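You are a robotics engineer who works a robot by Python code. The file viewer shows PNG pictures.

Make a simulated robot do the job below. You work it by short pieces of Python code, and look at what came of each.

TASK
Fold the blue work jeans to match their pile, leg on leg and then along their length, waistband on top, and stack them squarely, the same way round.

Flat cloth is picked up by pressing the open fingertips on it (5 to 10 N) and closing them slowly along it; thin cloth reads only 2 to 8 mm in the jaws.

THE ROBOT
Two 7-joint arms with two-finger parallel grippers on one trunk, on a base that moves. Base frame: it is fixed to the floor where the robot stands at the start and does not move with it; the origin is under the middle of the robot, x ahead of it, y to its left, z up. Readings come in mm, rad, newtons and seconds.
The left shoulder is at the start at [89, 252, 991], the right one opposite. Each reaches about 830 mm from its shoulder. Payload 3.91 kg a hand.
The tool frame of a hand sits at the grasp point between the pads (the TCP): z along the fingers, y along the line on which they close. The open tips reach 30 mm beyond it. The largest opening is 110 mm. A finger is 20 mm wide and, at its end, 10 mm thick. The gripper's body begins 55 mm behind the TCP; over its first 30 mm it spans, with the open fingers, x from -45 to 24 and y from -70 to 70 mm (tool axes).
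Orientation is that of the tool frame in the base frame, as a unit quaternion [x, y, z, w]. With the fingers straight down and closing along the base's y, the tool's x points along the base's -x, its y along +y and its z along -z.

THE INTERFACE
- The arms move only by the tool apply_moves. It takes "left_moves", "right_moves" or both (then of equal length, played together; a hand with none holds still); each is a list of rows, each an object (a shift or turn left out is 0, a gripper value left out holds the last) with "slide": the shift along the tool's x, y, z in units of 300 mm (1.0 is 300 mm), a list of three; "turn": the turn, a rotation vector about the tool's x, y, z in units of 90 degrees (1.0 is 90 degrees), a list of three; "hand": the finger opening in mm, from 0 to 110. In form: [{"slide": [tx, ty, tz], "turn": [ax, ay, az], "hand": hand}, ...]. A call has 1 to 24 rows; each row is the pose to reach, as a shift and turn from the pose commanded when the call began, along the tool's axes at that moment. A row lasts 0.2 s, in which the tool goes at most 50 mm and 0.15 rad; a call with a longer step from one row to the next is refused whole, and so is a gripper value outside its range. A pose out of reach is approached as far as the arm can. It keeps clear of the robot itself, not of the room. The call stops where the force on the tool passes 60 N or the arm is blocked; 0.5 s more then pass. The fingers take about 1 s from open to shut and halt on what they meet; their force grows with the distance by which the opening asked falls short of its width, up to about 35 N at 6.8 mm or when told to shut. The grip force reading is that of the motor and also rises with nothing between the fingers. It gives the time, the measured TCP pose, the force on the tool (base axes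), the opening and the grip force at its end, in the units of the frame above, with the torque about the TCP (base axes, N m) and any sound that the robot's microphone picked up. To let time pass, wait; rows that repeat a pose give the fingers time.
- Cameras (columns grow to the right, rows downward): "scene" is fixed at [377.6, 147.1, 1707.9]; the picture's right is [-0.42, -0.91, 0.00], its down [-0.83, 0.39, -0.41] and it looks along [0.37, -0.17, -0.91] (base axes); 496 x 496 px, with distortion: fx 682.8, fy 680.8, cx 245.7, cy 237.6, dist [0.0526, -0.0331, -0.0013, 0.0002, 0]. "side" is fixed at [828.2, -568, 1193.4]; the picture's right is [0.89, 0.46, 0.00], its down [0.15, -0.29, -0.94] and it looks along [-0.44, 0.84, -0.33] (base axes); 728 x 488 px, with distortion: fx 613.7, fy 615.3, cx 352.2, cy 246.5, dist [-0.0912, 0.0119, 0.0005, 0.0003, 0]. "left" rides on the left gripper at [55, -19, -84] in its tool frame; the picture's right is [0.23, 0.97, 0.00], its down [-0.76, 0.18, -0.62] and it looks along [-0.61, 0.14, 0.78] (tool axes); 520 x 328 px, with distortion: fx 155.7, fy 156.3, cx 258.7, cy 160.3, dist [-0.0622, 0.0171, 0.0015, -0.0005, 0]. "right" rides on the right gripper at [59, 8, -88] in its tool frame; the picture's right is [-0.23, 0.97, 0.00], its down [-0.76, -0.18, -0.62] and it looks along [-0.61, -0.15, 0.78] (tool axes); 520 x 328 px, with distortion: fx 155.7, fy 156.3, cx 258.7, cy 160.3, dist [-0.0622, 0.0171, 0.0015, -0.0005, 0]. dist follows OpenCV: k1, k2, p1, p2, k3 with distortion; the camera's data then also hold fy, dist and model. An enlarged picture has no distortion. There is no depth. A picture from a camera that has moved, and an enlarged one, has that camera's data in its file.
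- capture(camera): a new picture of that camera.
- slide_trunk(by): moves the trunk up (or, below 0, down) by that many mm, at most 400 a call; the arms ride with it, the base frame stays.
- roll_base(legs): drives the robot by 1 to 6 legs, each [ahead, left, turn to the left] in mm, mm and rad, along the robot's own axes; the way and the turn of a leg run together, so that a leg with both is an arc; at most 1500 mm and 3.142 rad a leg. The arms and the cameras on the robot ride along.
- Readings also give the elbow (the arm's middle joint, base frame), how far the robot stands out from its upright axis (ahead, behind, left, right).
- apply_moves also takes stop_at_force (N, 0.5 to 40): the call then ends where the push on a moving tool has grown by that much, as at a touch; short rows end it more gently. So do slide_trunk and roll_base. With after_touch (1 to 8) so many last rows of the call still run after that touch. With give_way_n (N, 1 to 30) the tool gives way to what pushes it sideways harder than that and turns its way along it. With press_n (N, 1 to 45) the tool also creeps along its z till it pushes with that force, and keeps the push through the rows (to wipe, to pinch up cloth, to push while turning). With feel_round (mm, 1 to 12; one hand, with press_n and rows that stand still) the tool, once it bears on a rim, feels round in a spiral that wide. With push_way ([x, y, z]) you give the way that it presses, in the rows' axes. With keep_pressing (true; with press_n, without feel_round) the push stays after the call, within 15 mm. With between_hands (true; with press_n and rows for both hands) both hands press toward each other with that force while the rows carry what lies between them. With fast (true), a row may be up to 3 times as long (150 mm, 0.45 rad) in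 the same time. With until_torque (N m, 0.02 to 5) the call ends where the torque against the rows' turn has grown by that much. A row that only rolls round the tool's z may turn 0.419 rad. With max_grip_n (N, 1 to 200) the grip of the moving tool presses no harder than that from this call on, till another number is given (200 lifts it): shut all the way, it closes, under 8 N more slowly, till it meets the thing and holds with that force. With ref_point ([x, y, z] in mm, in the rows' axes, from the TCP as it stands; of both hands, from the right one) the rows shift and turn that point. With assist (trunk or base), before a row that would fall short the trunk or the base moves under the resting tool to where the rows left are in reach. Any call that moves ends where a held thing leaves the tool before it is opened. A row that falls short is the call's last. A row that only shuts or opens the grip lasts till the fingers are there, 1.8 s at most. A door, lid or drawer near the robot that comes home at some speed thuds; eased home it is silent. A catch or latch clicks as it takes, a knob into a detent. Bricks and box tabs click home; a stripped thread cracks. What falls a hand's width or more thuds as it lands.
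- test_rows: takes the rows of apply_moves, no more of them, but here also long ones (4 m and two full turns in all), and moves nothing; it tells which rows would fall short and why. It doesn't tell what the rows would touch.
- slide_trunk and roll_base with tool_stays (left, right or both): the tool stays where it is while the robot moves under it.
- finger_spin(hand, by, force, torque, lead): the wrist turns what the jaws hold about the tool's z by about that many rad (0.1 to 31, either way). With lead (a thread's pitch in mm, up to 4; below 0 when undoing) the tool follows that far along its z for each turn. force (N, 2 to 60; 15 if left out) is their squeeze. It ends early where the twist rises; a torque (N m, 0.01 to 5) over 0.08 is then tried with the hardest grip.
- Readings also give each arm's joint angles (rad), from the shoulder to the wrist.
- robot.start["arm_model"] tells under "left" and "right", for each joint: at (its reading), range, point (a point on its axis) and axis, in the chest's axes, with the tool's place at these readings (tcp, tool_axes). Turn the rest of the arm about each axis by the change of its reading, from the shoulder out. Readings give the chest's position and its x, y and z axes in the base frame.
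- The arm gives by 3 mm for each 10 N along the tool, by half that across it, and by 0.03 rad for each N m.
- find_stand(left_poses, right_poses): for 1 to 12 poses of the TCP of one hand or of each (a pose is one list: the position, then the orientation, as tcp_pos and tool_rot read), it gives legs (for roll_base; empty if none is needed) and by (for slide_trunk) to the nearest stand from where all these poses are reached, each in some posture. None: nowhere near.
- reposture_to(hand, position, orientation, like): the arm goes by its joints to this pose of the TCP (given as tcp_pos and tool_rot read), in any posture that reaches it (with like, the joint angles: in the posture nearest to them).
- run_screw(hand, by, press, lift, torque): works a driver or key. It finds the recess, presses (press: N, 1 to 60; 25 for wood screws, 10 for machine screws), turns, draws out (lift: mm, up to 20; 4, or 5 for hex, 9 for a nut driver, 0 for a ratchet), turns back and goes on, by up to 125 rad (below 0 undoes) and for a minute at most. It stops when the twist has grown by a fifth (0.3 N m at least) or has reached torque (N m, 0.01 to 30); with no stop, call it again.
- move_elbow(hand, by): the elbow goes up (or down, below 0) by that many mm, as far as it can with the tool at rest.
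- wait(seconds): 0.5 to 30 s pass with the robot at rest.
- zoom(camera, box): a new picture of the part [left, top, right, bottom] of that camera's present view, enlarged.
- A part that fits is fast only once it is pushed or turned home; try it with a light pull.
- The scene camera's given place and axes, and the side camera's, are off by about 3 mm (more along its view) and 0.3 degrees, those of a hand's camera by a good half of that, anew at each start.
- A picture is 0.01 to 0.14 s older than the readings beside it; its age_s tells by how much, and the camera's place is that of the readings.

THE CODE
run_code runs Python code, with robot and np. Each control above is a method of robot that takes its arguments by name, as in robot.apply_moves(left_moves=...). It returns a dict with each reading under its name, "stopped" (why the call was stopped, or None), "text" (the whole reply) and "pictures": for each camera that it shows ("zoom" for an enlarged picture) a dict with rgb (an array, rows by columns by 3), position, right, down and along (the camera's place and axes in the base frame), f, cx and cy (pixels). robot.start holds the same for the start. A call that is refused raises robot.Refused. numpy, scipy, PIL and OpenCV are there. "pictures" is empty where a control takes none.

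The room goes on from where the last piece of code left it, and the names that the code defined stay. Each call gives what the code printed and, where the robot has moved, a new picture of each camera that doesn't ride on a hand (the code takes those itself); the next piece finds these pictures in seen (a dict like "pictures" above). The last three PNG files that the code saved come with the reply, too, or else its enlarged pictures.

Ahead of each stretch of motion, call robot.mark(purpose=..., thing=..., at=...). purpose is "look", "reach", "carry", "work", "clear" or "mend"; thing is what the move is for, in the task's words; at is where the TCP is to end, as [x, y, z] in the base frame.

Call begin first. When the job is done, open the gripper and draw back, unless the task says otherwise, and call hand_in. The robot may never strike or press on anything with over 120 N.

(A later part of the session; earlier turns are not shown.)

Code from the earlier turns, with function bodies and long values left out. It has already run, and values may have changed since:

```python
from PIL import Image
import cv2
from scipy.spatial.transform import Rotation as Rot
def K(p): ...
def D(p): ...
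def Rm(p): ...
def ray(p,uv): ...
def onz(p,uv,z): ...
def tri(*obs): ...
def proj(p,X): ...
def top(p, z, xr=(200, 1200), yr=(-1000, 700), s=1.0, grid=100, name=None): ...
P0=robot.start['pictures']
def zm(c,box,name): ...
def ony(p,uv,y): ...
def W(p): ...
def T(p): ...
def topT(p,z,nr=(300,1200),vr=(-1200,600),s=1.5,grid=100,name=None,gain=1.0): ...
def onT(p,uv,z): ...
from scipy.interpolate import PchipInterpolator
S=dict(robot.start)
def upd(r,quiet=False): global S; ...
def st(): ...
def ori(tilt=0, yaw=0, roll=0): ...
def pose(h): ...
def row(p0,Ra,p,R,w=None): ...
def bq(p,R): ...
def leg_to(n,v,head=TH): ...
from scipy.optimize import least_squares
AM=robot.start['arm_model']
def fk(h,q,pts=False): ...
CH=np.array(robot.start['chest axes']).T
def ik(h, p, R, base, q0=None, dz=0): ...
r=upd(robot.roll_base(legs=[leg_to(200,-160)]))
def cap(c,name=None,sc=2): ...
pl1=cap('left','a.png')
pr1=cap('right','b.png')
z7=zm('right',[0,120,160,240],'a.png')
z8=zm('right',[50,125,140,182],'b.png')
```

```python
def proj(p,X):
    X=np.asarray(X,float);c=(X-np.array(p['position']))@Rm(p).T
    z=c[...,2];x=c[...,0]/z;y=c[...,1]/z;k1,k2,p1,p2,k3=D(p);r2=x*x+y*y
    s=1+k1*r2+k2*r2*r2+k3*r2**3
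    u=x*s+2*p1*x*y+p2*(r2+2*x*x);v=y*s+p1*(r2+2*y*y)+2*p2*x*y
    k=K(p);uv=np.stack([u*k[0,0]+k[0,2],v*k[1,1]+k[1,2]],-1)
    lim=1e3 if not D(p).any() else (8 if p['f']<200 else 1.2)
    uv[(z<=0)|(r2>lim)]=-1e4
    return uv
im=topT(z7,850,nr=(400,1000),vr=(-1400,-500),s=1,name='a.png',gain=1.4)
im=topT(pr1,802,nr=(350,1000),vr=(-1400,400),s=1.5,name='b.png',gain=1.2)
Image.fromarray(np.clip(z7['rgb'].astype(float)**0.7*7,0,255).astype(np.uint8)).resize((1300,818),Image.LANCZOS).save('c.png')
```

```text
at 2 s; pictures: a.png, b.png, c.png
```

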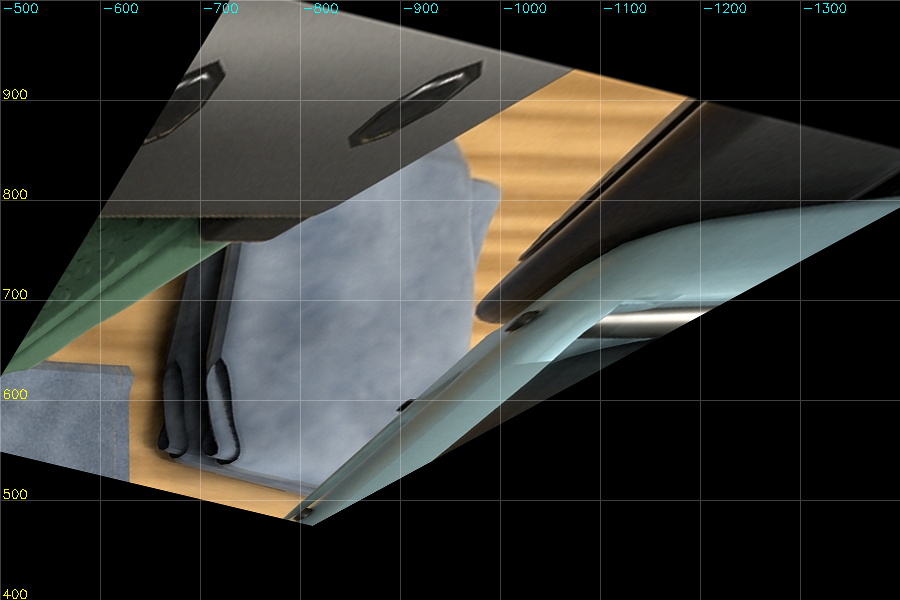

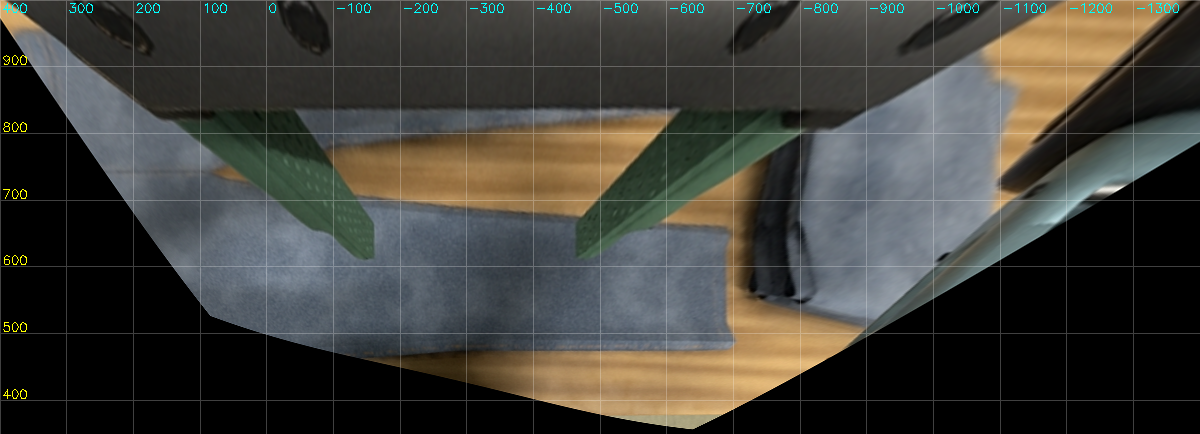

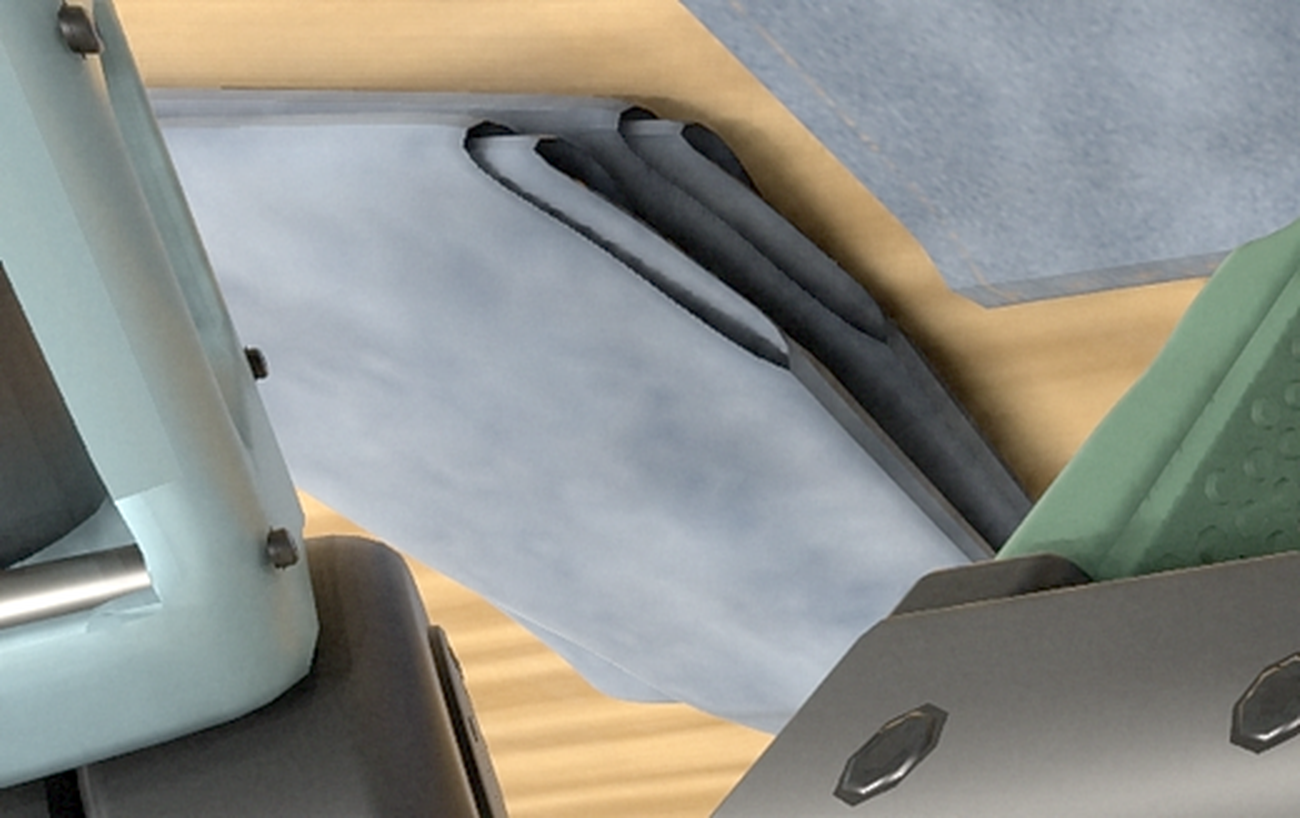

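```python
from scipy.interpolate import CubicSpline
from scipy.spatial.transform import RotationSpline
CMD={}
def cur(h):
    return CMD[h] if h in CMD else pose(h)
def plan(left=None,right=None,step=42,astep=0.13,ease=True,wstep=25,start=None):
    # waypoints: (pos,R,width or None); equal counts for both hands
    H={h:w for h,w in(('left',left),('right',right)) if w}
    n=len(next(iter(H.values())));tr={};seg=np.zeros(n)
    for h,w in H.items():
        p0,Ra=cur(h) if start is None else start[h];P=[np.array(p0,float)];Rs=[Ra];Ws=[LW[h]]
        for x in w:
            P.append(np.array(x[0],float));Rs.append(Rs[-1] if x[1] is None else x[1]);Ws.append(Ws[-1] if len(x)<3 or x[2] is None else x[2])
        P=np.array(P);Rr=Rot.from_matrix(np.array(Rs));tr[h]=(P,Rr,np.array(Ws,float))
        d=np.linalg.norm(np.diff(P,axis=0),axis=1)/step;a=(Rr[:-1].inv()*Rr[1:]).magnitude()/astep
        seg=np.maximum(seg,np.maximum(np.maximum(d,a),np.abs(np.diff(Ws))/wstep))
    t=np.r_[0,np.cumsum(np.maximum(seg,1e-3))];tt=np.linspace(0,t[-1],600);dn={};cost=np.zeros(599)
    for h,(P,Rr,Ws) in tr.items():
        rv=(Rr[0].inv()*Rr).as_rotvec()
        Pd=PchipInterpolator(t,P)(tt);Rd=Rr[0]*Rot.from_rotvec(PchipInterpolator(t,rv)(tt));Wd=np.interp(tt,t,Ws);dn[h]=(Pd,Rd,Wd)
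        cost=np.maximum(cost,np.maximum(np.maximum(np.linalg.norm(np.diff(Pd,axis=0),axis=1)/step,(Rd[:-1].inv()*Rd[1:]).magnitude()/astep),np.abs(np.diff(Wd))/wstep))
    c=np.r_[0,np.cumsum(cost+1e-9)];N=max(1,int(np.ceil(c[-1]+(1 if ease and c[-1]>1.5 else 0))))
    v=np.ones(N)
    if ease and N>2: v[0]=v[-1]=.5
    s=np.cumsum(v)/v.sum()*c[-1];idx=np.clip(np.round(np.interp(s,c,np.arange(600))).astype(int),0,599)
    return {h:[(Pd[i],Rd[i].as_matrix(),Wd[i]) for i in idx] for h,(Pd,Rd,Wd) in dn.items()}
LW={'left':110.,'right':110.}
def rows_of(pl,a=0,b=None):
    return {h+'_moves':[row(*cur(h),p,R,w) for p,R,w in L[a:b]] for h,L in pl.items()}
def test(pl):
    n=len(next(iter(pl.values())));k=int(np.ceil(n/24))
    sub={h:(L[k-1::k] if (n%k==0) else L[k-1::k]+[L[-1]])[-24:] for h,L in pl.items()}
    print(n,'rows:',robot.test_rows(**rows_of(sub))['text'])
def run(pl,quiet=False,**kw):
    n=len(next(iter(pl.values())));k=int(np.ceil(n/24));m=int(np.ceil(n/k))
    for a in range(0,n,m):
        r=upd(robot.apply_moves(**rows_of(pl,a,a+m),**kw),True)
        for h,L in pl.items():
            p,R,w=L[a:a+m][-1];LW[h]=w
            if r['stopped'] or 'press_n' in kw or np.linalg.norm(pose(h)[0]-p)>8: CMD.pop(h,None)
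            else: CMD[h]=(p,R)
        if r['stopped']: break
    if not quiet:
        st();ex=[l for l in r['text'].split('\n') if l.split(':')[0] not in robot.start]
        if ex: print(ex)
    return r
def ikpath(pl,base=None,show=3):
    base=T(list(S['robot x, y, heading'][:2])+[0])[:2] if base is None else base
    for h,L in pl.items():
        q=np.array(S[h+'_joint angles'])
        for i,(p,R,w) in enumerate(L):
            q,e=ik(h,p,R,base,q,S['chest position'][2]-1003)
            if i%show==0 or i==len(L)-1 or e>2: print(h,i,p.round(),round(e,1),q.round(2))
pl=plan(left=[([800,200,1000],ori(20,0),80)],right=[([600,-690,1085],ori(12,-25),110)])
test(pl);ikpath(pl)
for t in (0,20,40,55):
    for bn in (206,60):
        a=ik('left',[480,210,835],ori(t),(bn,-160),[2.18,.73,-1.57,1.5,-1.78,.97,-2.79]);print(t,bn,round(a[1],1),a[0].round(2))
```

```text
11 rows: right hand would fall short: row 6, 7, 8, 9, 10, 11 (row 6: joint 1, 6 at its end (1 is at the shoulder); short by 17.0 mm and 0.017 rad; another posture of the arm reaches the last pose; with assist the robot looks for a place from which the rows are in reach)
left 0 [ 658.   85. 1041.] 0.0 [ 2.61  0.85 -1.34  1.86 -1.14  1.99 -2.01]
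left 3 [ 703.  121. 1028.] 0.0 [ 2.57  0.91 -1.36  1.8  -1.32  1.93 -2.19]
left 6 [ 748.  158. 1015.] 0.0 [ 2.54  0.95 -1.38  1.72 -1.47  1.84 -2.35]
left 9 [ 793.  194. 1002.] 0.0 [ 2.49  0.98 -1.4   1.62 -1.59  1.71 -2.5 ]
left 10 [ 800.  200. 1000.] 0.0 [ 2.48  0.98 -1.4   1.6  -1.61  1.69 -2.52]
right 0 [ 541. -319. 1036.] 0.0 [ 2.49  0.65 -1.02  2.18 -0.93  1.99 -1.39]
right 3 [ 560. -436. 1051.] 0.0 [ 2.77  1.07 -1.32  2.16 -0.95  1.99 -1.73]
right 5 [ 572. -514. 1062.] 14.1 [ 2.95  1.26 -1.53  2.1  -1.06  1.99 -1.95]
right 6 [ 578. -553. 1067.] 26.1 [ 2.95  1.35 -1.53  2.06 -1.15  1.99 -2.05]
right 7 [ 584. -592. 1072.] 35.0 [ 2.95  1.41 -1.53  2.   -1.24  1.99 -2.15]
right 8 [ 591. -631. 1077.] 40.8 [ 2.95  1.46 -1.53  1.93 -1.34  1.99 -2.26]
right 9 [ 597. -670. 1082.] 43.7 [ 2.95  1.49 -1.53  1.84 -1.43  1.99 -2.37]
right 10 [ 600. -690. 1085.] 44.0 [ 2.95  1.49 -1.53  1.79 -1.48  1.99 -2.42]
0 206 30.0 [ 2.95  1.75 -2.1   2.49 -1.38  1.81 -2.33]
0 60 0.0 [ 2.31  1.36 -1.57  2.17 -1.5   1.64 -2.33]
20 206 67.6 [ 2.95  1.97 -2.    2.49 -1.48  1.71 -2.57]
20 60 0.0 [ 2.24  1.53 -1.52  2.39 -1.77  1.4  -2.26]
40 206 94.1 [ 2.95  2.34 -1.92  2.49 -1.53  1.49 -2.98]
40 60 18.1 [ 2.95  1.72 -2.29  2.49 -2.08  1.19 -2.28]
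55 206 96.5 [ 1.06  2.35 -1.56  2.49 -1.94 -0.61 -2.9 ]
55 60 39.0 [ 2.95  1.92 -2.37  2.49 -2.31  0.93 -2.39]
at 2 s; pictures: scene, side
```

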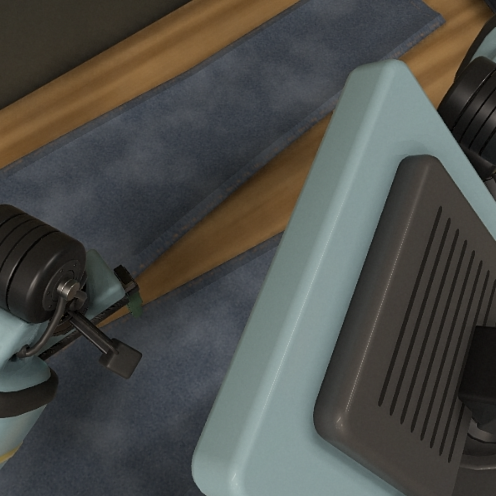

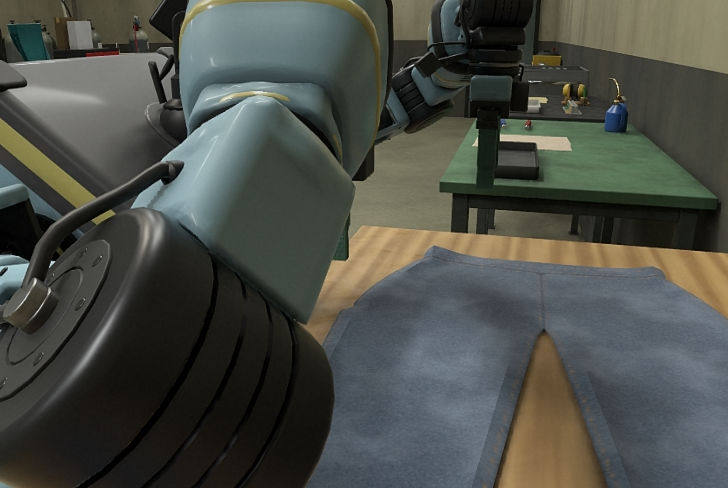

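```python
CAM={}
for h,p in (('left',pl1),('right',pr1)):
    P,R=pose(h);CAM[h]=(R.T@(T(p['position'])-P),{k:R.T@T(p[k]) for k in('right','down','along')},p)
def vcam(h,P,R):
    o,ax,p=CAM[h];q=dict(p);q['position']=W(np.array(P)+R@o)
    for k in ax:q[k]=W(R@ax[k])
    return q
pts=[[545,-720,850],[900,-780,850],[490,-1000,850],[860,-1050,850],[1060,-830,850],[1010,-1090,850]]
for P,R in [([690,-720,1030],ori(12,-20,0)),([700,-700,1040],ori(15,-45)),([700,-720,1050],ori(10,-20,-15)),([720,-700,1060],ori(20,-50)),([700,-760,1050],ori(12,-25,-10))]:
    pl=plan(left=[([800,200,1000],ori(20,0),80)],right=[(P,R,110)]);test(pl)
    print(R[:,2].round(2),proj(vcam('right',P,R),np.array([W(x) for x in pts])).round().tolist())
```

```text
12 rows: every row is in reach
[ 0.2  -0.07 -0.98] [[154.0, -116.0], [283.0, 154.0], [-14.0, 49.0], [196.0, 183.0], [291.0, 186.0], [222.0, 203.0]]
12 rows: every row is in reach
[ 0.18 -0.18 -0.97] [[123.0, -15.0], [310.0, 134.0], [100.0, 134.0], [242.0, 181.0], [334.0, 163.0], [271.0, 194.0]]
12 rows: right hand would fall short: row 7, 8, 9, 10, 11, 12 (row 7: joint 1, 6 at its end (1 is at the shoulder); short by 32.0 mm and 0.035 rad; another posture of the arm reaches the last pose; with assist the robot looks for a place from which the rows are in reach)
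[ 0.07 -0.3  -0.95] [[210.0, -123.0], [306.0, 147.0], [95.0, 38.0], [221.0, 163.0], [311.0, 184.0], [242.0, 188.0]]
12 rows: every row is in reach
[ 0.22 -0.26 -0.94] [[88.0, -41.0], [307.0, 111.0], [104.0, 126.0], [244.0, 165.0], [336.0, 140.0], [275.0, 176.0]]
13 rows: right hand would fall short: row 7, 8, 9, 10, 11, 12, 13 (row 7: joint 1, 6 at its end (1 is at the shoulder); short by 10.0 mm and 0.017 rad; another posture of the arm reaches the last pose; with assist the robot looks for a place from which the rows are in reach)
[ 0.11 -0.24 -0.96] [[195.0, -235.0], [321.0, 136.0], [85.0, 41.0], [230.0, 164.0], [327.0, 175.0], [253.0, 187.0]]
at 2 s; pictures: scene, side
```

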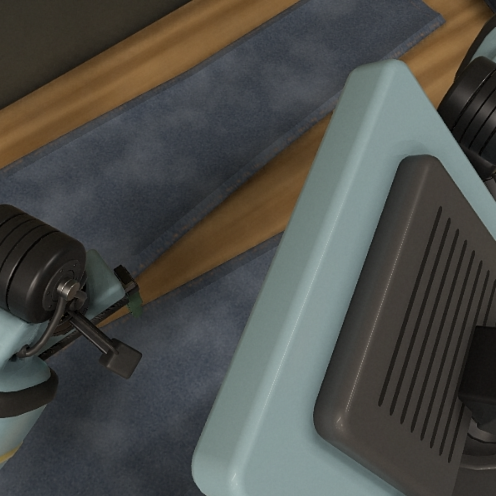

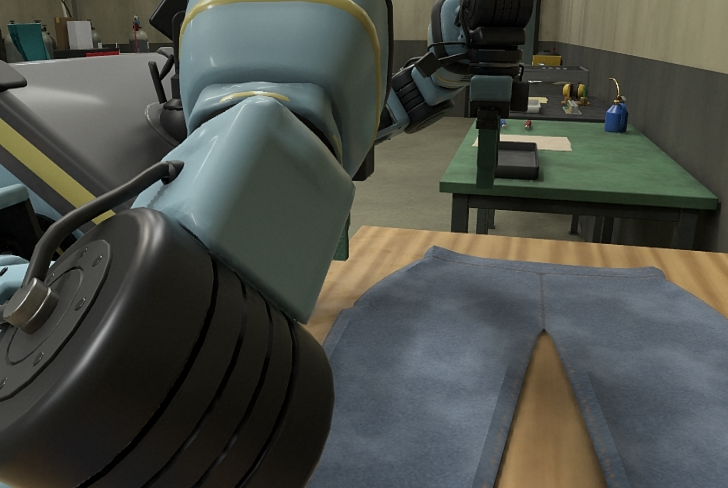

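```python
pl=plan(left=[([850,215,985],ori(20,0),80)],right=[([740,-685,1035],ori(20,-45),110)]);test(pl)
robot.mark(purpose='look',thing='pile of folded jeans',at=W([740,-685,1035]).tolist())
run(pl)
pl2=cap('left','a.png');pr2=cap('right','b.png')
z9=zm('right',[120,40,340,200],'c.png')
```

```text
12 rows: every row is in reach
t 5.1 stopped None base [ 206.  -159.5] 0.209 chest [ 276. -160. 1003.]
  left [849.6 215.3 984.9] z [ 0.34  0.   -0.94] y [-0.  1.  0.] F [-0.2 -0.5  0.3] w 80.0 g 0.0 elb [ 519.  329. 1054.] q [ 2.45  0.88 -1.44  1.36 -1.64  1.62 -2.67]
  right [ 739.4 -685.3 1035.8] z [ 0.24 -0.24 -0.94] y [ 0.71  0.71 -0.  ] F [-0.   0.3 -0.1] w 110.0 g 0.1 elb [ 434. -706. 1062.] q [ 2.65  1.16 -1.48  1.48 -1.76  1.91 -2.14]
["left joints allow a turn about the tool's z of: [0.349, -5.585]", "right joints allow a turn about the tool's z of: [5.061, -0.873]"]
(327, 520, 3) {'position': array([ 787. , -439.2, 1114.7]), 'right': array([0.7051, 0.7045, 0.0818]), 'down': array([ 0.3301, -0.428 ,  0.8413]), 'along': array([ 0.6276, -0.5662, -0.5342]), 'f': 302.5, 'cx': 319.7, 'cy': 247.6, 'age_s': 0.047}
at 5 s; pictures: scene, side, a.png, b.png, c.png
```

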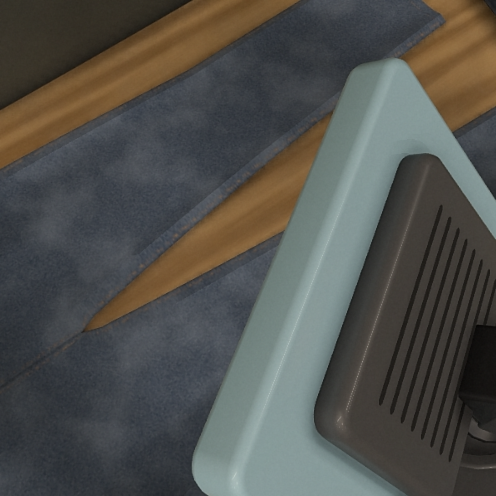

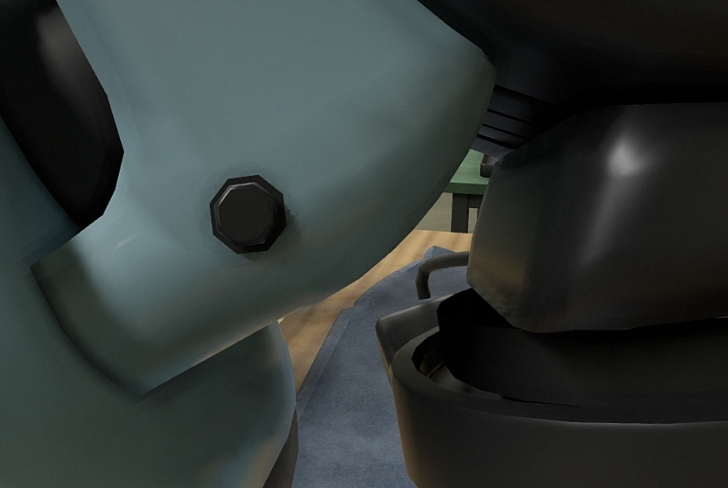

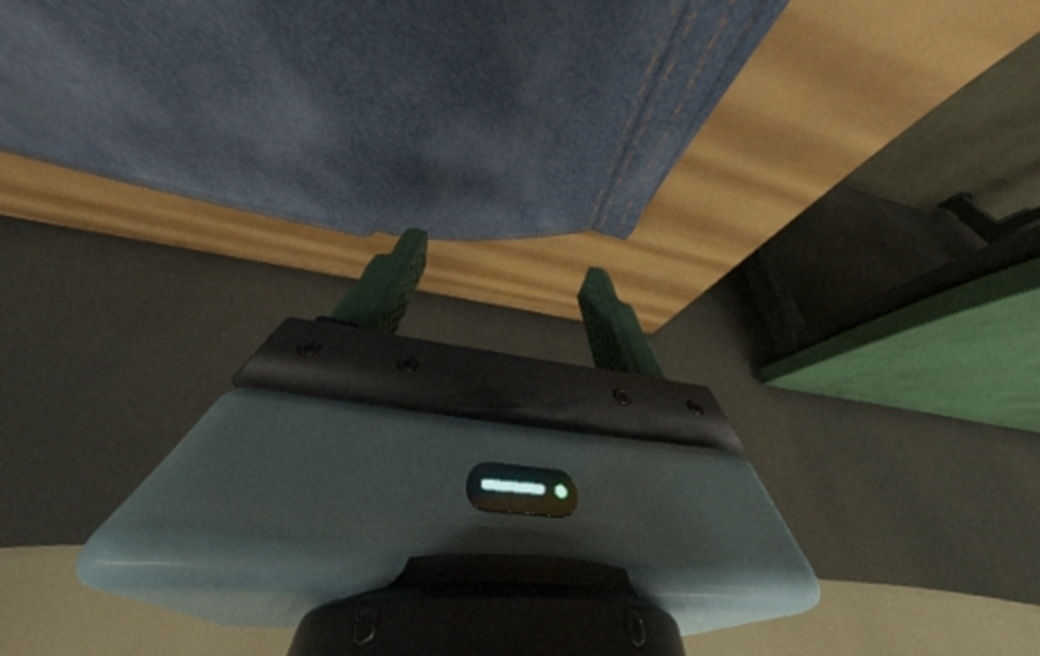

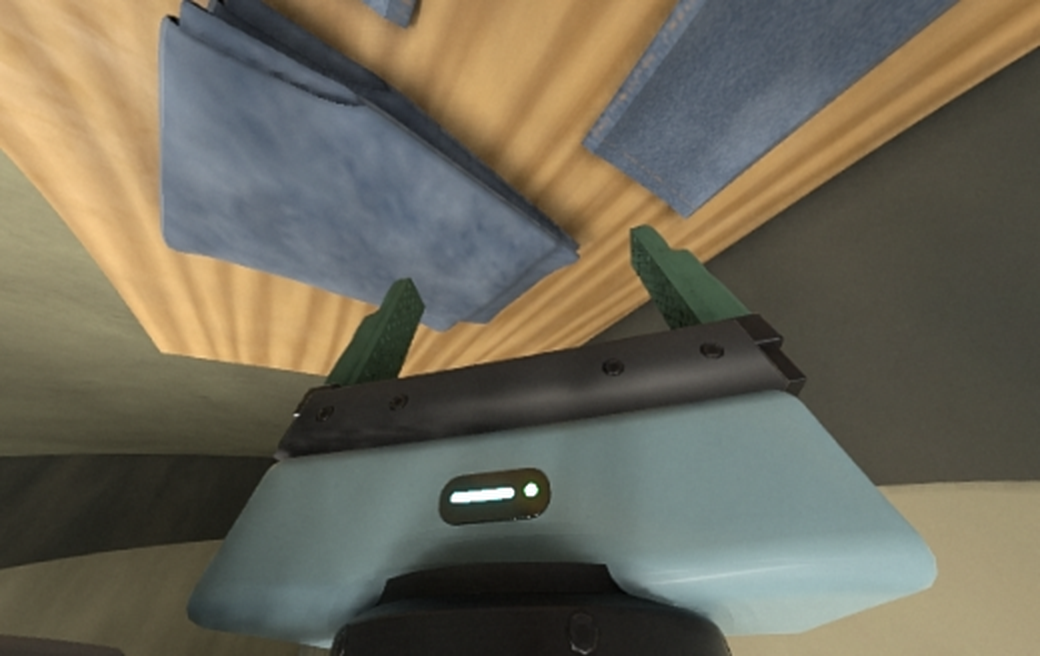

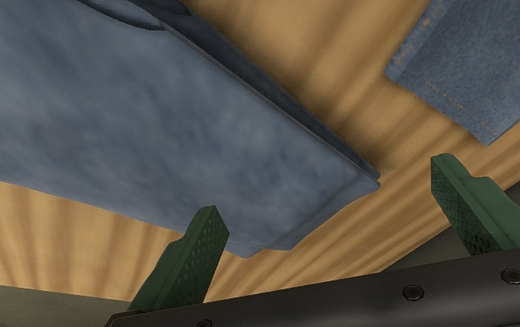

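```python
for h,p in (('left',pl2),('right',pr2)):
    P,R=pose(h);print(h,CAM[h][0].round(1),(R.T@(T(p['position'])-P)).round(1),{k:(R.T@T(p[k])).round(3) for k in('right','down','along')},CAM[h][1],p['f'],p['cx'],p['cy'],p['dist'])
P,R=pose('right')
im=cv2.resize(pr2['rgb'],None,fx=2,fy=2);im1=cv2.resize(pr1['rgb'],None,fx=2,fy=2)
for x in(-10,10):
  for y in(-65,-55,55,65):
    for z in (30,0,-55):
      uv=proj(pr2,W(P+R@np.array([x,y,z]))[None])[0]*2
      for I in(im,im1):cv2.circle(I,(int(uv[0]),int(uv[1])),2,(255,0,0),-1)
Image.fromarray(np.vstack([im,im1])).save('a.png')
topT(pr2,850,nr=(350,1200),vr=(-1450,-400),s=1,name='b.png',gain=1.2)
topT(pl2,802,nr=(700,1200),vr=(-400,600),s=1,name='c.png',gain=1.3);
```

```text
left [ 56.6 -17.4 -86. ] [  78.4  -12.5 -113.6] {'right': array([ 0.23 ,  0.973, -0.005]), 'down': array([-0.759,  0.176, -0.626]), 'along': array([-0.609,  0.147,  0.78 ])} {'right': array([0.22681486, 0.97393008, 0.0030368 ]), 'down': array([-0.76003246,  0.17900106, -0.6247456 ]), 'along': array([-0.60897086,  0.13937164,  0.78083881])} 155.7 258.7 160.3 [-0.0622  0.0171  0.0015 -0.0005  0.    ]
right [ 57.8   9.3 -87.8] [  74.6   17.  -110.9] {'right': array([-0.231,  0.973, -0.007]), 'down': array([-0.764, -0.186, -0.618]), 'along': array([-0.603, -0.137,  0.786])} {'right': array([-2.32873260e-01,  9.72453398e-01, -5.31683303e-04]), 'down': array([-0.76065461, -0.18250197, -0.622999  ]), 'along': array([-0.60589212, -0.14465164,  0.78229527])} 155.7 258.7 160.3 [-0.0622  0.0171  0.0015 -0.0005  0.    ]
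at 5 s; pictures: a.png, b.png, c.png
```

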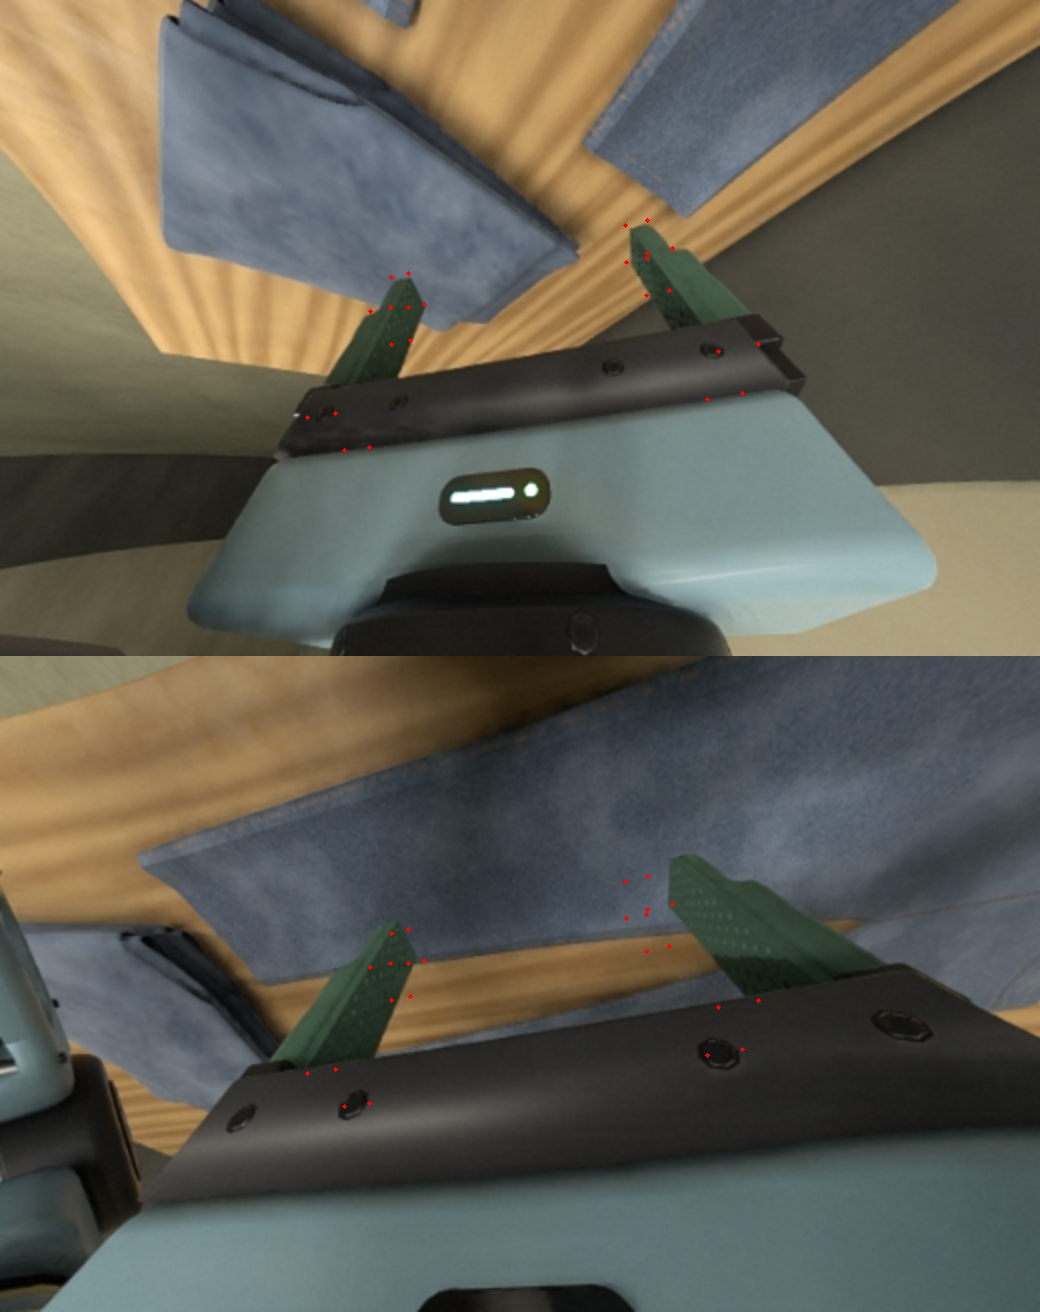

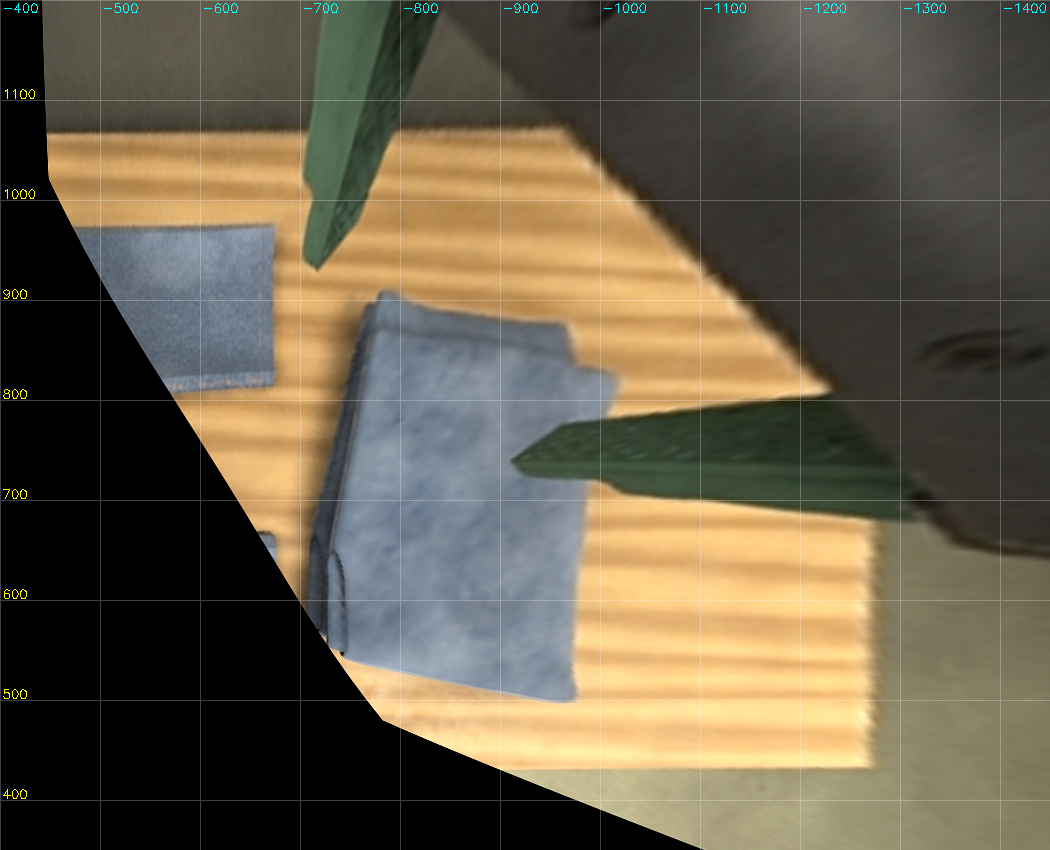

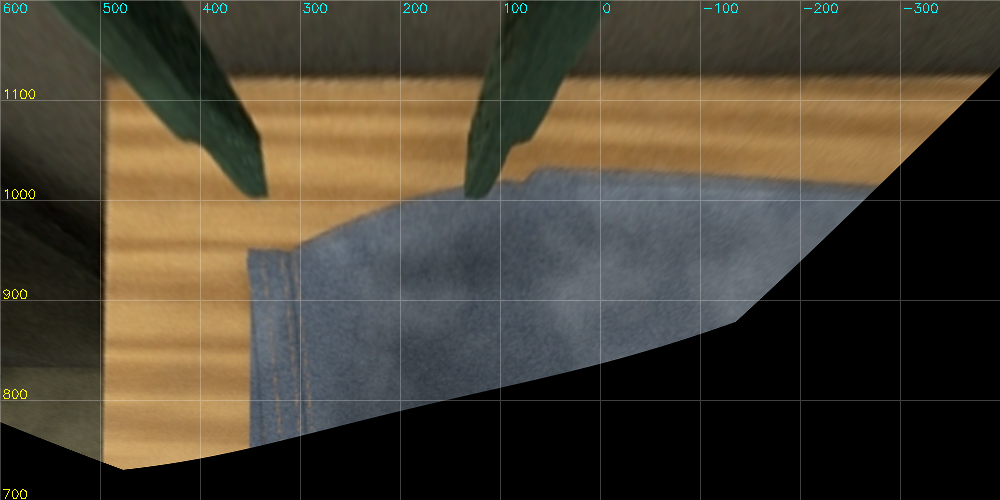

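```python
za=zm('right',[70,0,210,88],'a.png')
zb=zm('right',[190,85,310,175],'b.png')
zc=zm('right',[60,0,320,170],'c.png')
for n_,p in(('a.png',za),('b.png',zb),('c.png',zc)):
    Image.fromarray(np.clip((p['rgb']/255.)**0.75*290,0,255).astype(np.uint8)).resize((1040,654),Image.LANCZOS).save(n_)
```

```text
(327, 520, 3) {'position': array([ 787. , -439.2, 1114.7]), 'right': array([0.7051, 0.7045, 0.0818]), 'down': array([ 0.3301, -0.428 ,  0.8413]), 'along': array([ 0.6276, -0.5662, -0.5342]), 'f': 527.6, 'cx': 682.7, 'cy': 576.6, 'age_s': 0.047}
(327, 520, 3) {'position': array([ 787. , -439.2, 1114.7]), 'right': array([0.7051, 0.7045, 0.0818]), 'down': array([ 0.3301, -0.428 ,  0.8413]), 'along': array([ 0.6276, -0.5662, -0.5342]), 'f': 554.6, 'cx': 292.0, 'cy': 274.6, 'age_s': 0.047}
(327, 520, 3) {'position': array([ 787. , -439.2, 1114.7]), 'right': array([0.7051, 0.7045, 0.0818]), 'down': array([ 0.3301, -0.428 ,  0.8413]), 'along': array([ 0.6276, -0.5662, -0.5342]), 'f': 284.2, 'cx': 392.3, 'cy': 309.5, 'age_s': 0.047}
at 5 s; pictures: a.png, b.png, c.png
```

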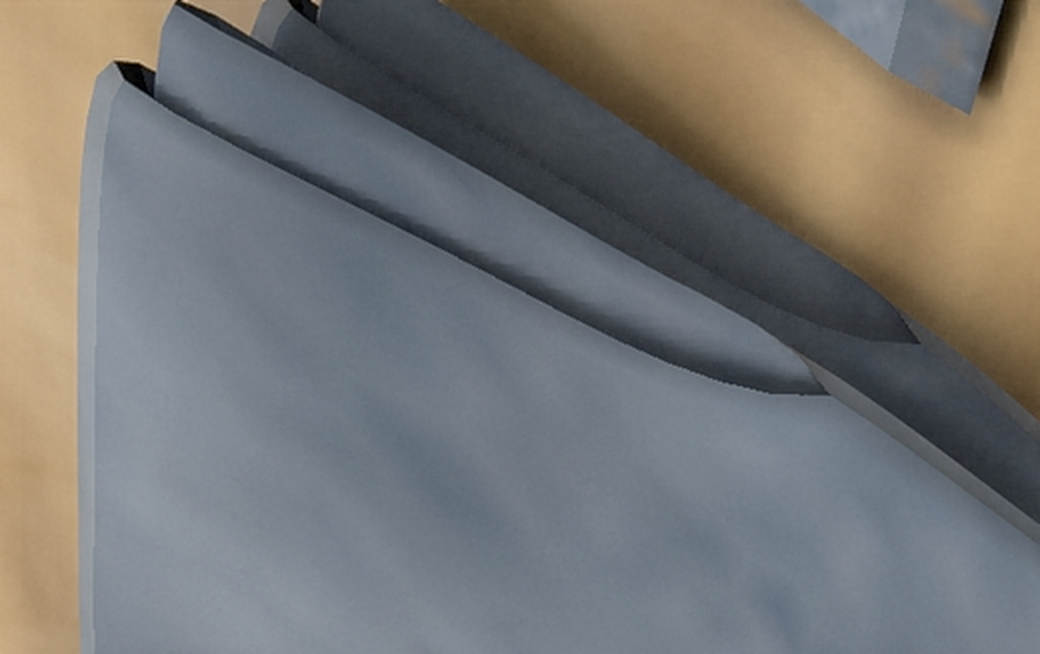

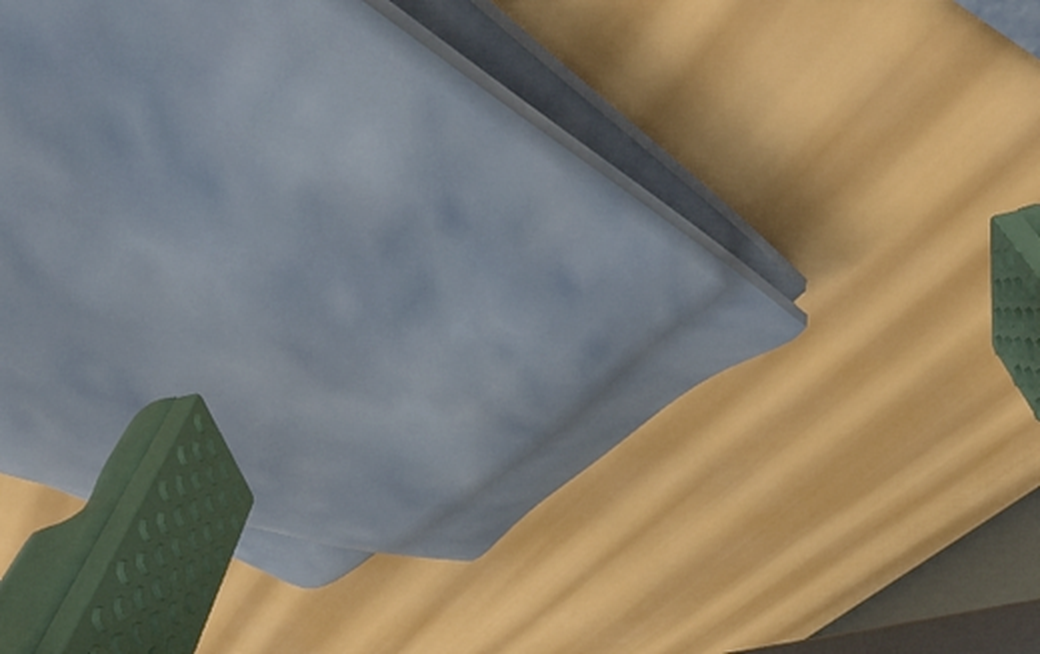

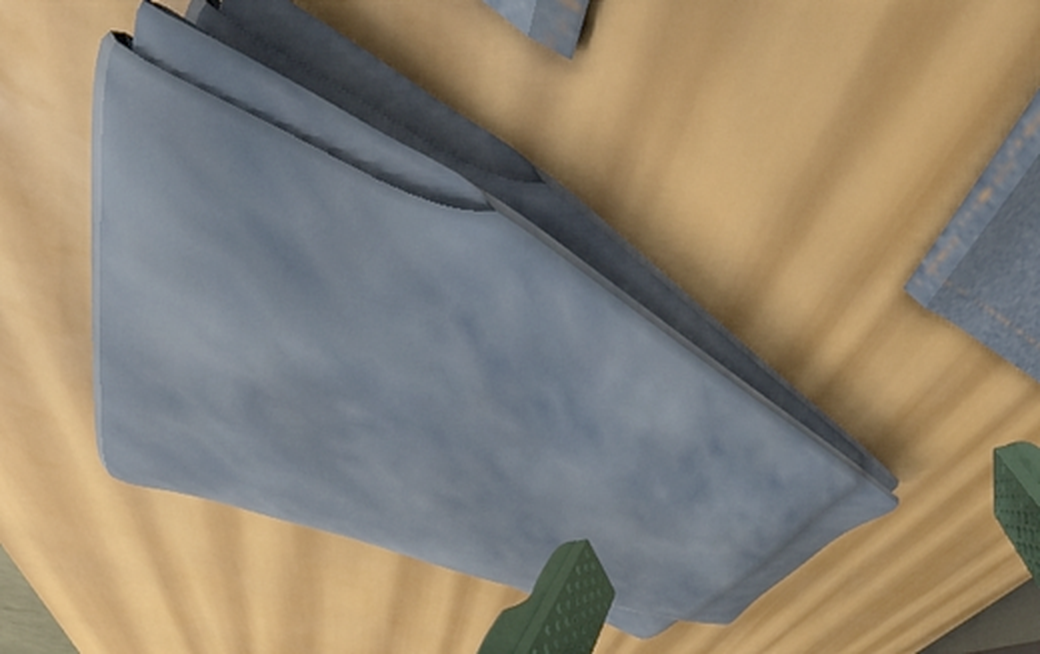

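```python
def triT(*o):
    x,e=tri(*o);return T(x).round(1),e
print('crotch top',triT((z8,(320,279)),(za,(416,198))))
print('crotch low',triT((z8,(400,256)),(za,(460,172))))
print('fold corner top',triT((z8,(55,96)),(za,(60,38))))
print('fold corner inner',triT((z8,(111,98)),(za,(92,3))))
print('hem corner',triT((z8,(484,229)),(za,(485,57))))
print('inner fold corner',triT((z7,(248,280)),(zb,(155,294))))
for z in (835,845,855):
    print(z,[onT(zc,np.array(uv)/2,z)[:2].tolist() for uv in [(112,35),(105,475),(650,638),(728,622),(897,502),(497,210)]])
print('hem far',onT(pr2,(585/2,147/2),802),onT(pr2,(688/2,217/2),802),onT(P0['scene'],(445,22),802))
print('table corner',onT(pr2,(162/2,351/2),800))
```

```text
crotch top (array([ 651.6, -741. ,  836.2]), [0.6, 0.6])
crotch low (array([ 665. , -733.7,  807.6]), [0.4, 0.4])
fold corner top (array([ 542.4, -746.1,  844.1]), [0.5, 0.5])
fold corner inner (array([ 549.8, -732.9,  839. ]), [0.4, 0.4])
hem corner (array([ 663.8, -689.1,  799.8]), [0.1, 0.1])
inner fold corner (array([  832. , -1040.6,   835.3]), [1.6, 1.6])
835 [[537.1, -750.7], [486.7, -996.2], [835.6, -1039.2], [888.4, -983.4], [922.3, -791.3], [651.8, -740.9]]
845 [[542.0, -745.2], [493.4, -982.0], [829.9, -1023.4], [880.8, -969.6], [913.5, -784.3], [652.7, -735.8]]
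855 [[547.0, -739.7], [500.2, -967.7], [824.1, -1007.6], [873.1, -955.8], [904.6, -777.4], [653.5, -730.6]]
hem far [ 847.3 -688.   802. ] [1032.5 -685.1  802. ] [ 834.6 -688.   802. ]
table corner [  391.1 -1391.3   800. ]
at 5 s; pictures: none, as the robot has not moved
```

```python
def tcp_for(c,R,x=8):
    # TCP so that the lower edge of the fingertips is at c
    return np.array(c,float)-R@np.array([x,0,30.])
Rg=ori(42)
A=np.array([962,250,803.]);B=np.array([1003,-635,803.])
up=np.array([0,0,1.])
pl=plan(left=[(tcp_for(A+[-25,0,70],Rg),Rg,64),(tcp_for(A+up*25,Rg),Rg,64)],right=[(tcp_for(B+[-45,0,90],Rg),ori(38,-8),70),(tcp_for(B+up*25,Rg),Rg,64)])
test(pl);ikpath(pl)
print(robot.test_rows(left_moves=[row(*cur('left'),tcp_for(A-up*5,Rg),Rg)],right_moves=[row(*cur('right'),tcp_for(B-up*5+[10,0,0],Rg),Rg)])['text'])
a=topT(seen['scene'],802,nr=(650,1200),vr=(-800,500),s=1,name='a.png',gain=1.3)
b=topT(pr2,802,nr=(650,1200),vr=(-800,500),s=1,gain=1.1);c=topT(pl2,802,nr=(650,1200),vr=(-800,500),s=1,gain=1.3)
b[:,:800]=c[:,:800];Image.fromarray(np.vstack([a,b])).save('a.png')
```

```text
9 rows: right hand would fall short: row 9 (row 9: joint 7 at its end (1 is at the shoulder); short by 12.0 mm and 0.017 rad; another posture of the arm reaches the last pose; with assist the robot looks for a place from which the rows are in reach)
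left 0 [855. 219. 981.] 0.0 [ 2.44  0.91 -1.43  1.4  -1.67  1.57 -2.65]
left 3 [889. 242. 947.] 0.0 [ 2.33  1.   -1.44  1.48 -1.83  1.25 -2.64]
left 6 [929. 250. 891.] 0.0 [ 2.21  0.96 -1.46  1.39 -1.91  1.02 -2.64]
left 8 [948. 250. 856.] 0.0 [ 2.16  0.91 -1.48  1.29 -1.93  0.95 -2.66]
right 0 [ 758. -679. 1031.] 0.0 [ 2.63  1.15 -1.49  1.48 -1.77  1.86 -2.17]
right 3 [ 863. -647.  984.] 0.0 [ 2.48  1.02 -1.51  1.34 -1.84  1.47 -2.45]
right 6 [ 956. -635.  907.] 0.0 [ 2.28  0.87 -1.49  1.05 -1.8   1.06 -2.82]
right 8 [ 989. -635.  856.] 5.2 [ 2.29  0.8  -1.74  0.9  -1.57  0.79 -2.98]
right hand would fall short: row 1 (row 1: joint 7 at its end (1 is at the shoulder); short by 17.0 mm and 0.035 rad; another posture of the arm reaches the last pose; with assist the robot looks for a place from which the rows are in reach)
at 5 s; pictures: scene, side, a.png
```

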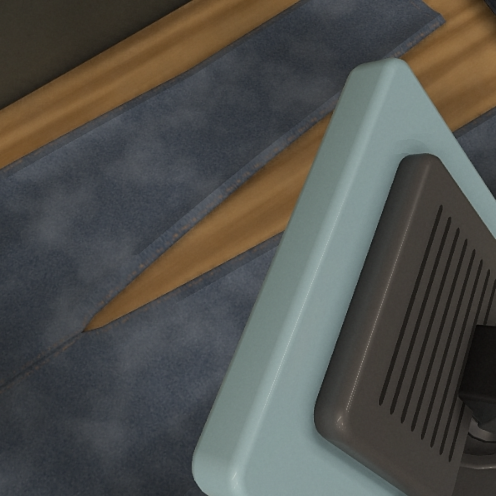

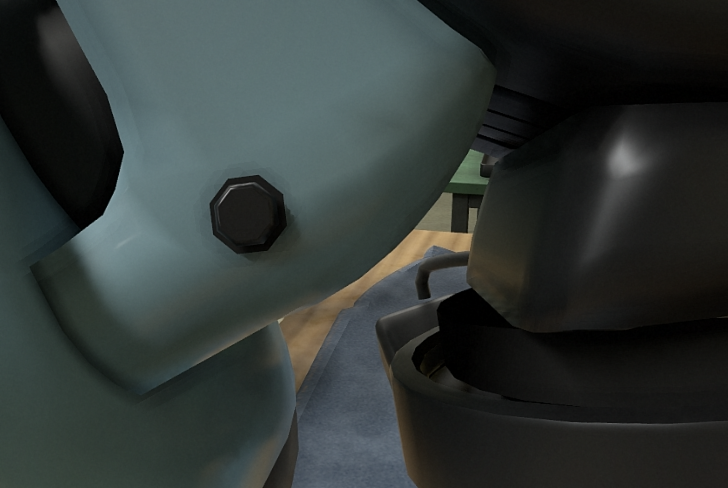

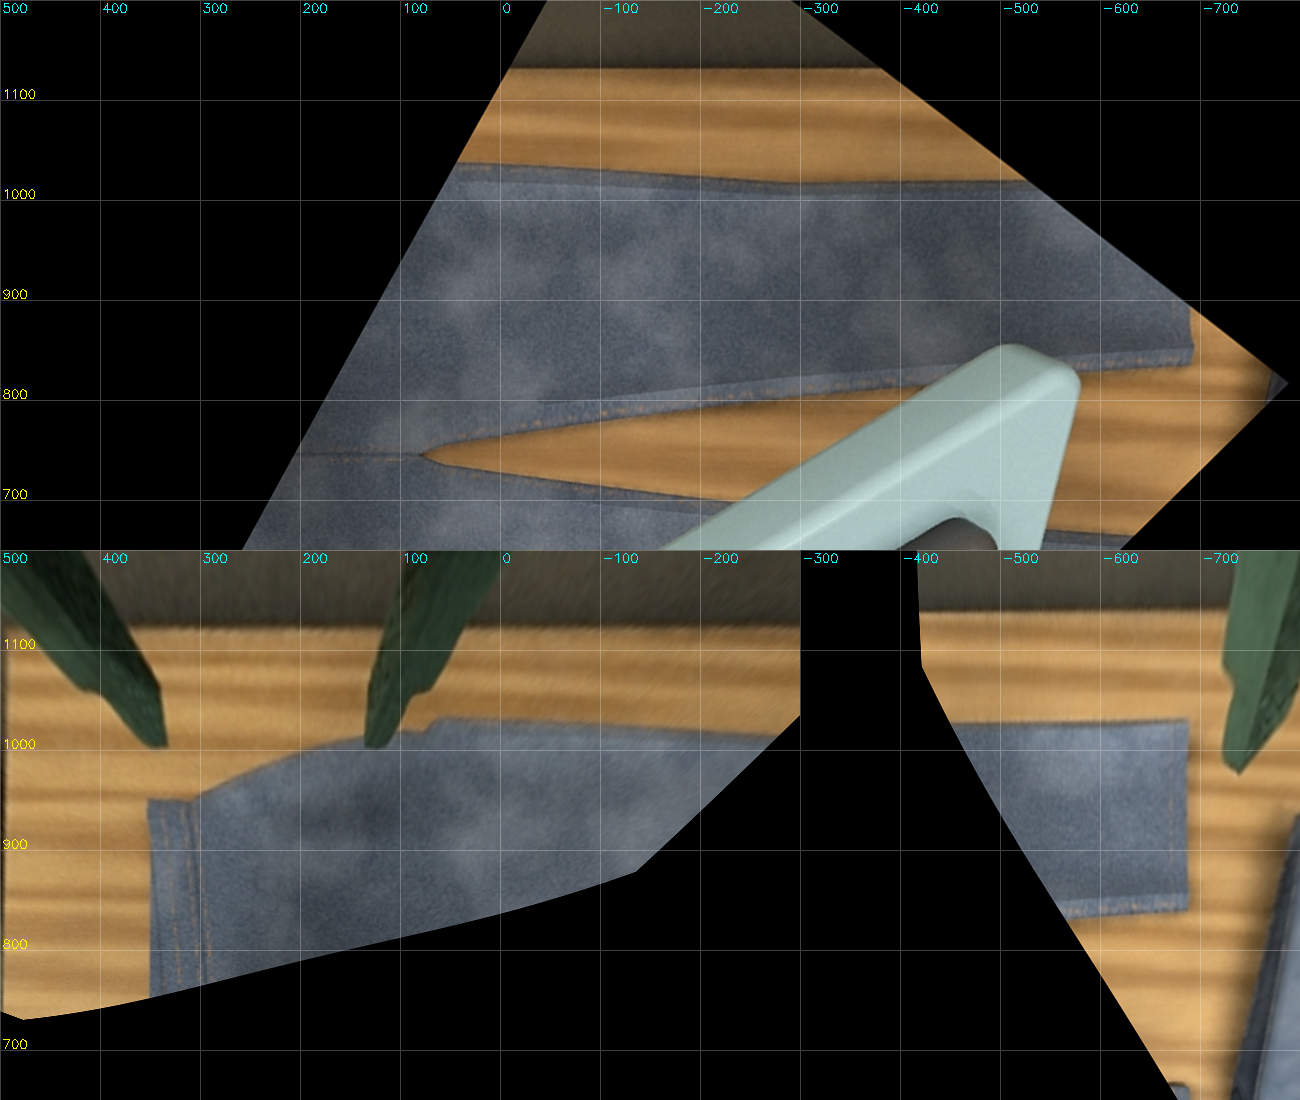

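```python
RgL=ori(42,0);RgR=ori(42,-12)
pl=plan(left=[(tcp_for(A+[-25,0,70],RgL),RgL,64),(tcp_for(A+up*22,RgL),RgL,64)],right=[(tcp_for(B+[-45,0,90],RgR),ori(38,-16),70),(tcp_for(B+up*22,RgR),RgR,64)])
test(pl)
print(robot.test_rows(right_moves=[row(*cur('right'),tcp_for(B-up*5+[8,0,0],RgR),RgR)])['text'])
robot.mark(purpose='reach',thing='far leg of the jeans',at=W(tcp_for(B,RgR)).tolist())
run(pl)
pl3=cap('left','a.png');pr3=cap('right','b.png')
a=topT(pl3,803,nr=(850,1150),vr=(50,450),s=.66,grid=50,gain=1.3);b=topT(pr3,803,nr=(850,1150),vr=(-830,-430),s=.66,grid=50,gain=1.3)
Image.fromarray(np.hstack([a,b])).save('c.png')
for h,p in (('left',pl3),('right',pr3)):
    P,R=pose(h);print(h,(R.T@(T(p['position'])-P)).round(1))
```

```text
9 rows: every row is in reach
every row is in reach
t 7.7 stopped None base [ 206.  -159.5] 0.209 chest [ 276. -160. 1003.]
  left [947.9 250.2 852.9] z [ 0.67 -0.   -0.75] y [-0.  1. -0.] F [-0.3 -0.4  0. ] w 64.2 g 0.1 elb [524. 333. 980.] q [ 2.14  0.9  -1.45  1.26 -1.93  0.95 -2.68]
  right [ 989.  -632.3  852.5] z [ 0.66 -0.14 -0.74] y [ 0.21  0.98 -0.  ] F [0.2 0.4 0.1] w 64.0 g 0.1 elb [ 556. -617.  988.] q [ 2.18  0.75 -1.52  0.88 -1.9   0.91 -2.7 ]
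["left joints allow a turn about the tool's z of: [0.349, -6.283]", "right joints allow a turn about the tool's z of: [5.934, -0.175]"]
left [  79.8   -8.3 -113.6]
right [ 50.4   3.4 -79.1]
at 8 s; pictures: scene, side, a.png, b.png, c.png
```

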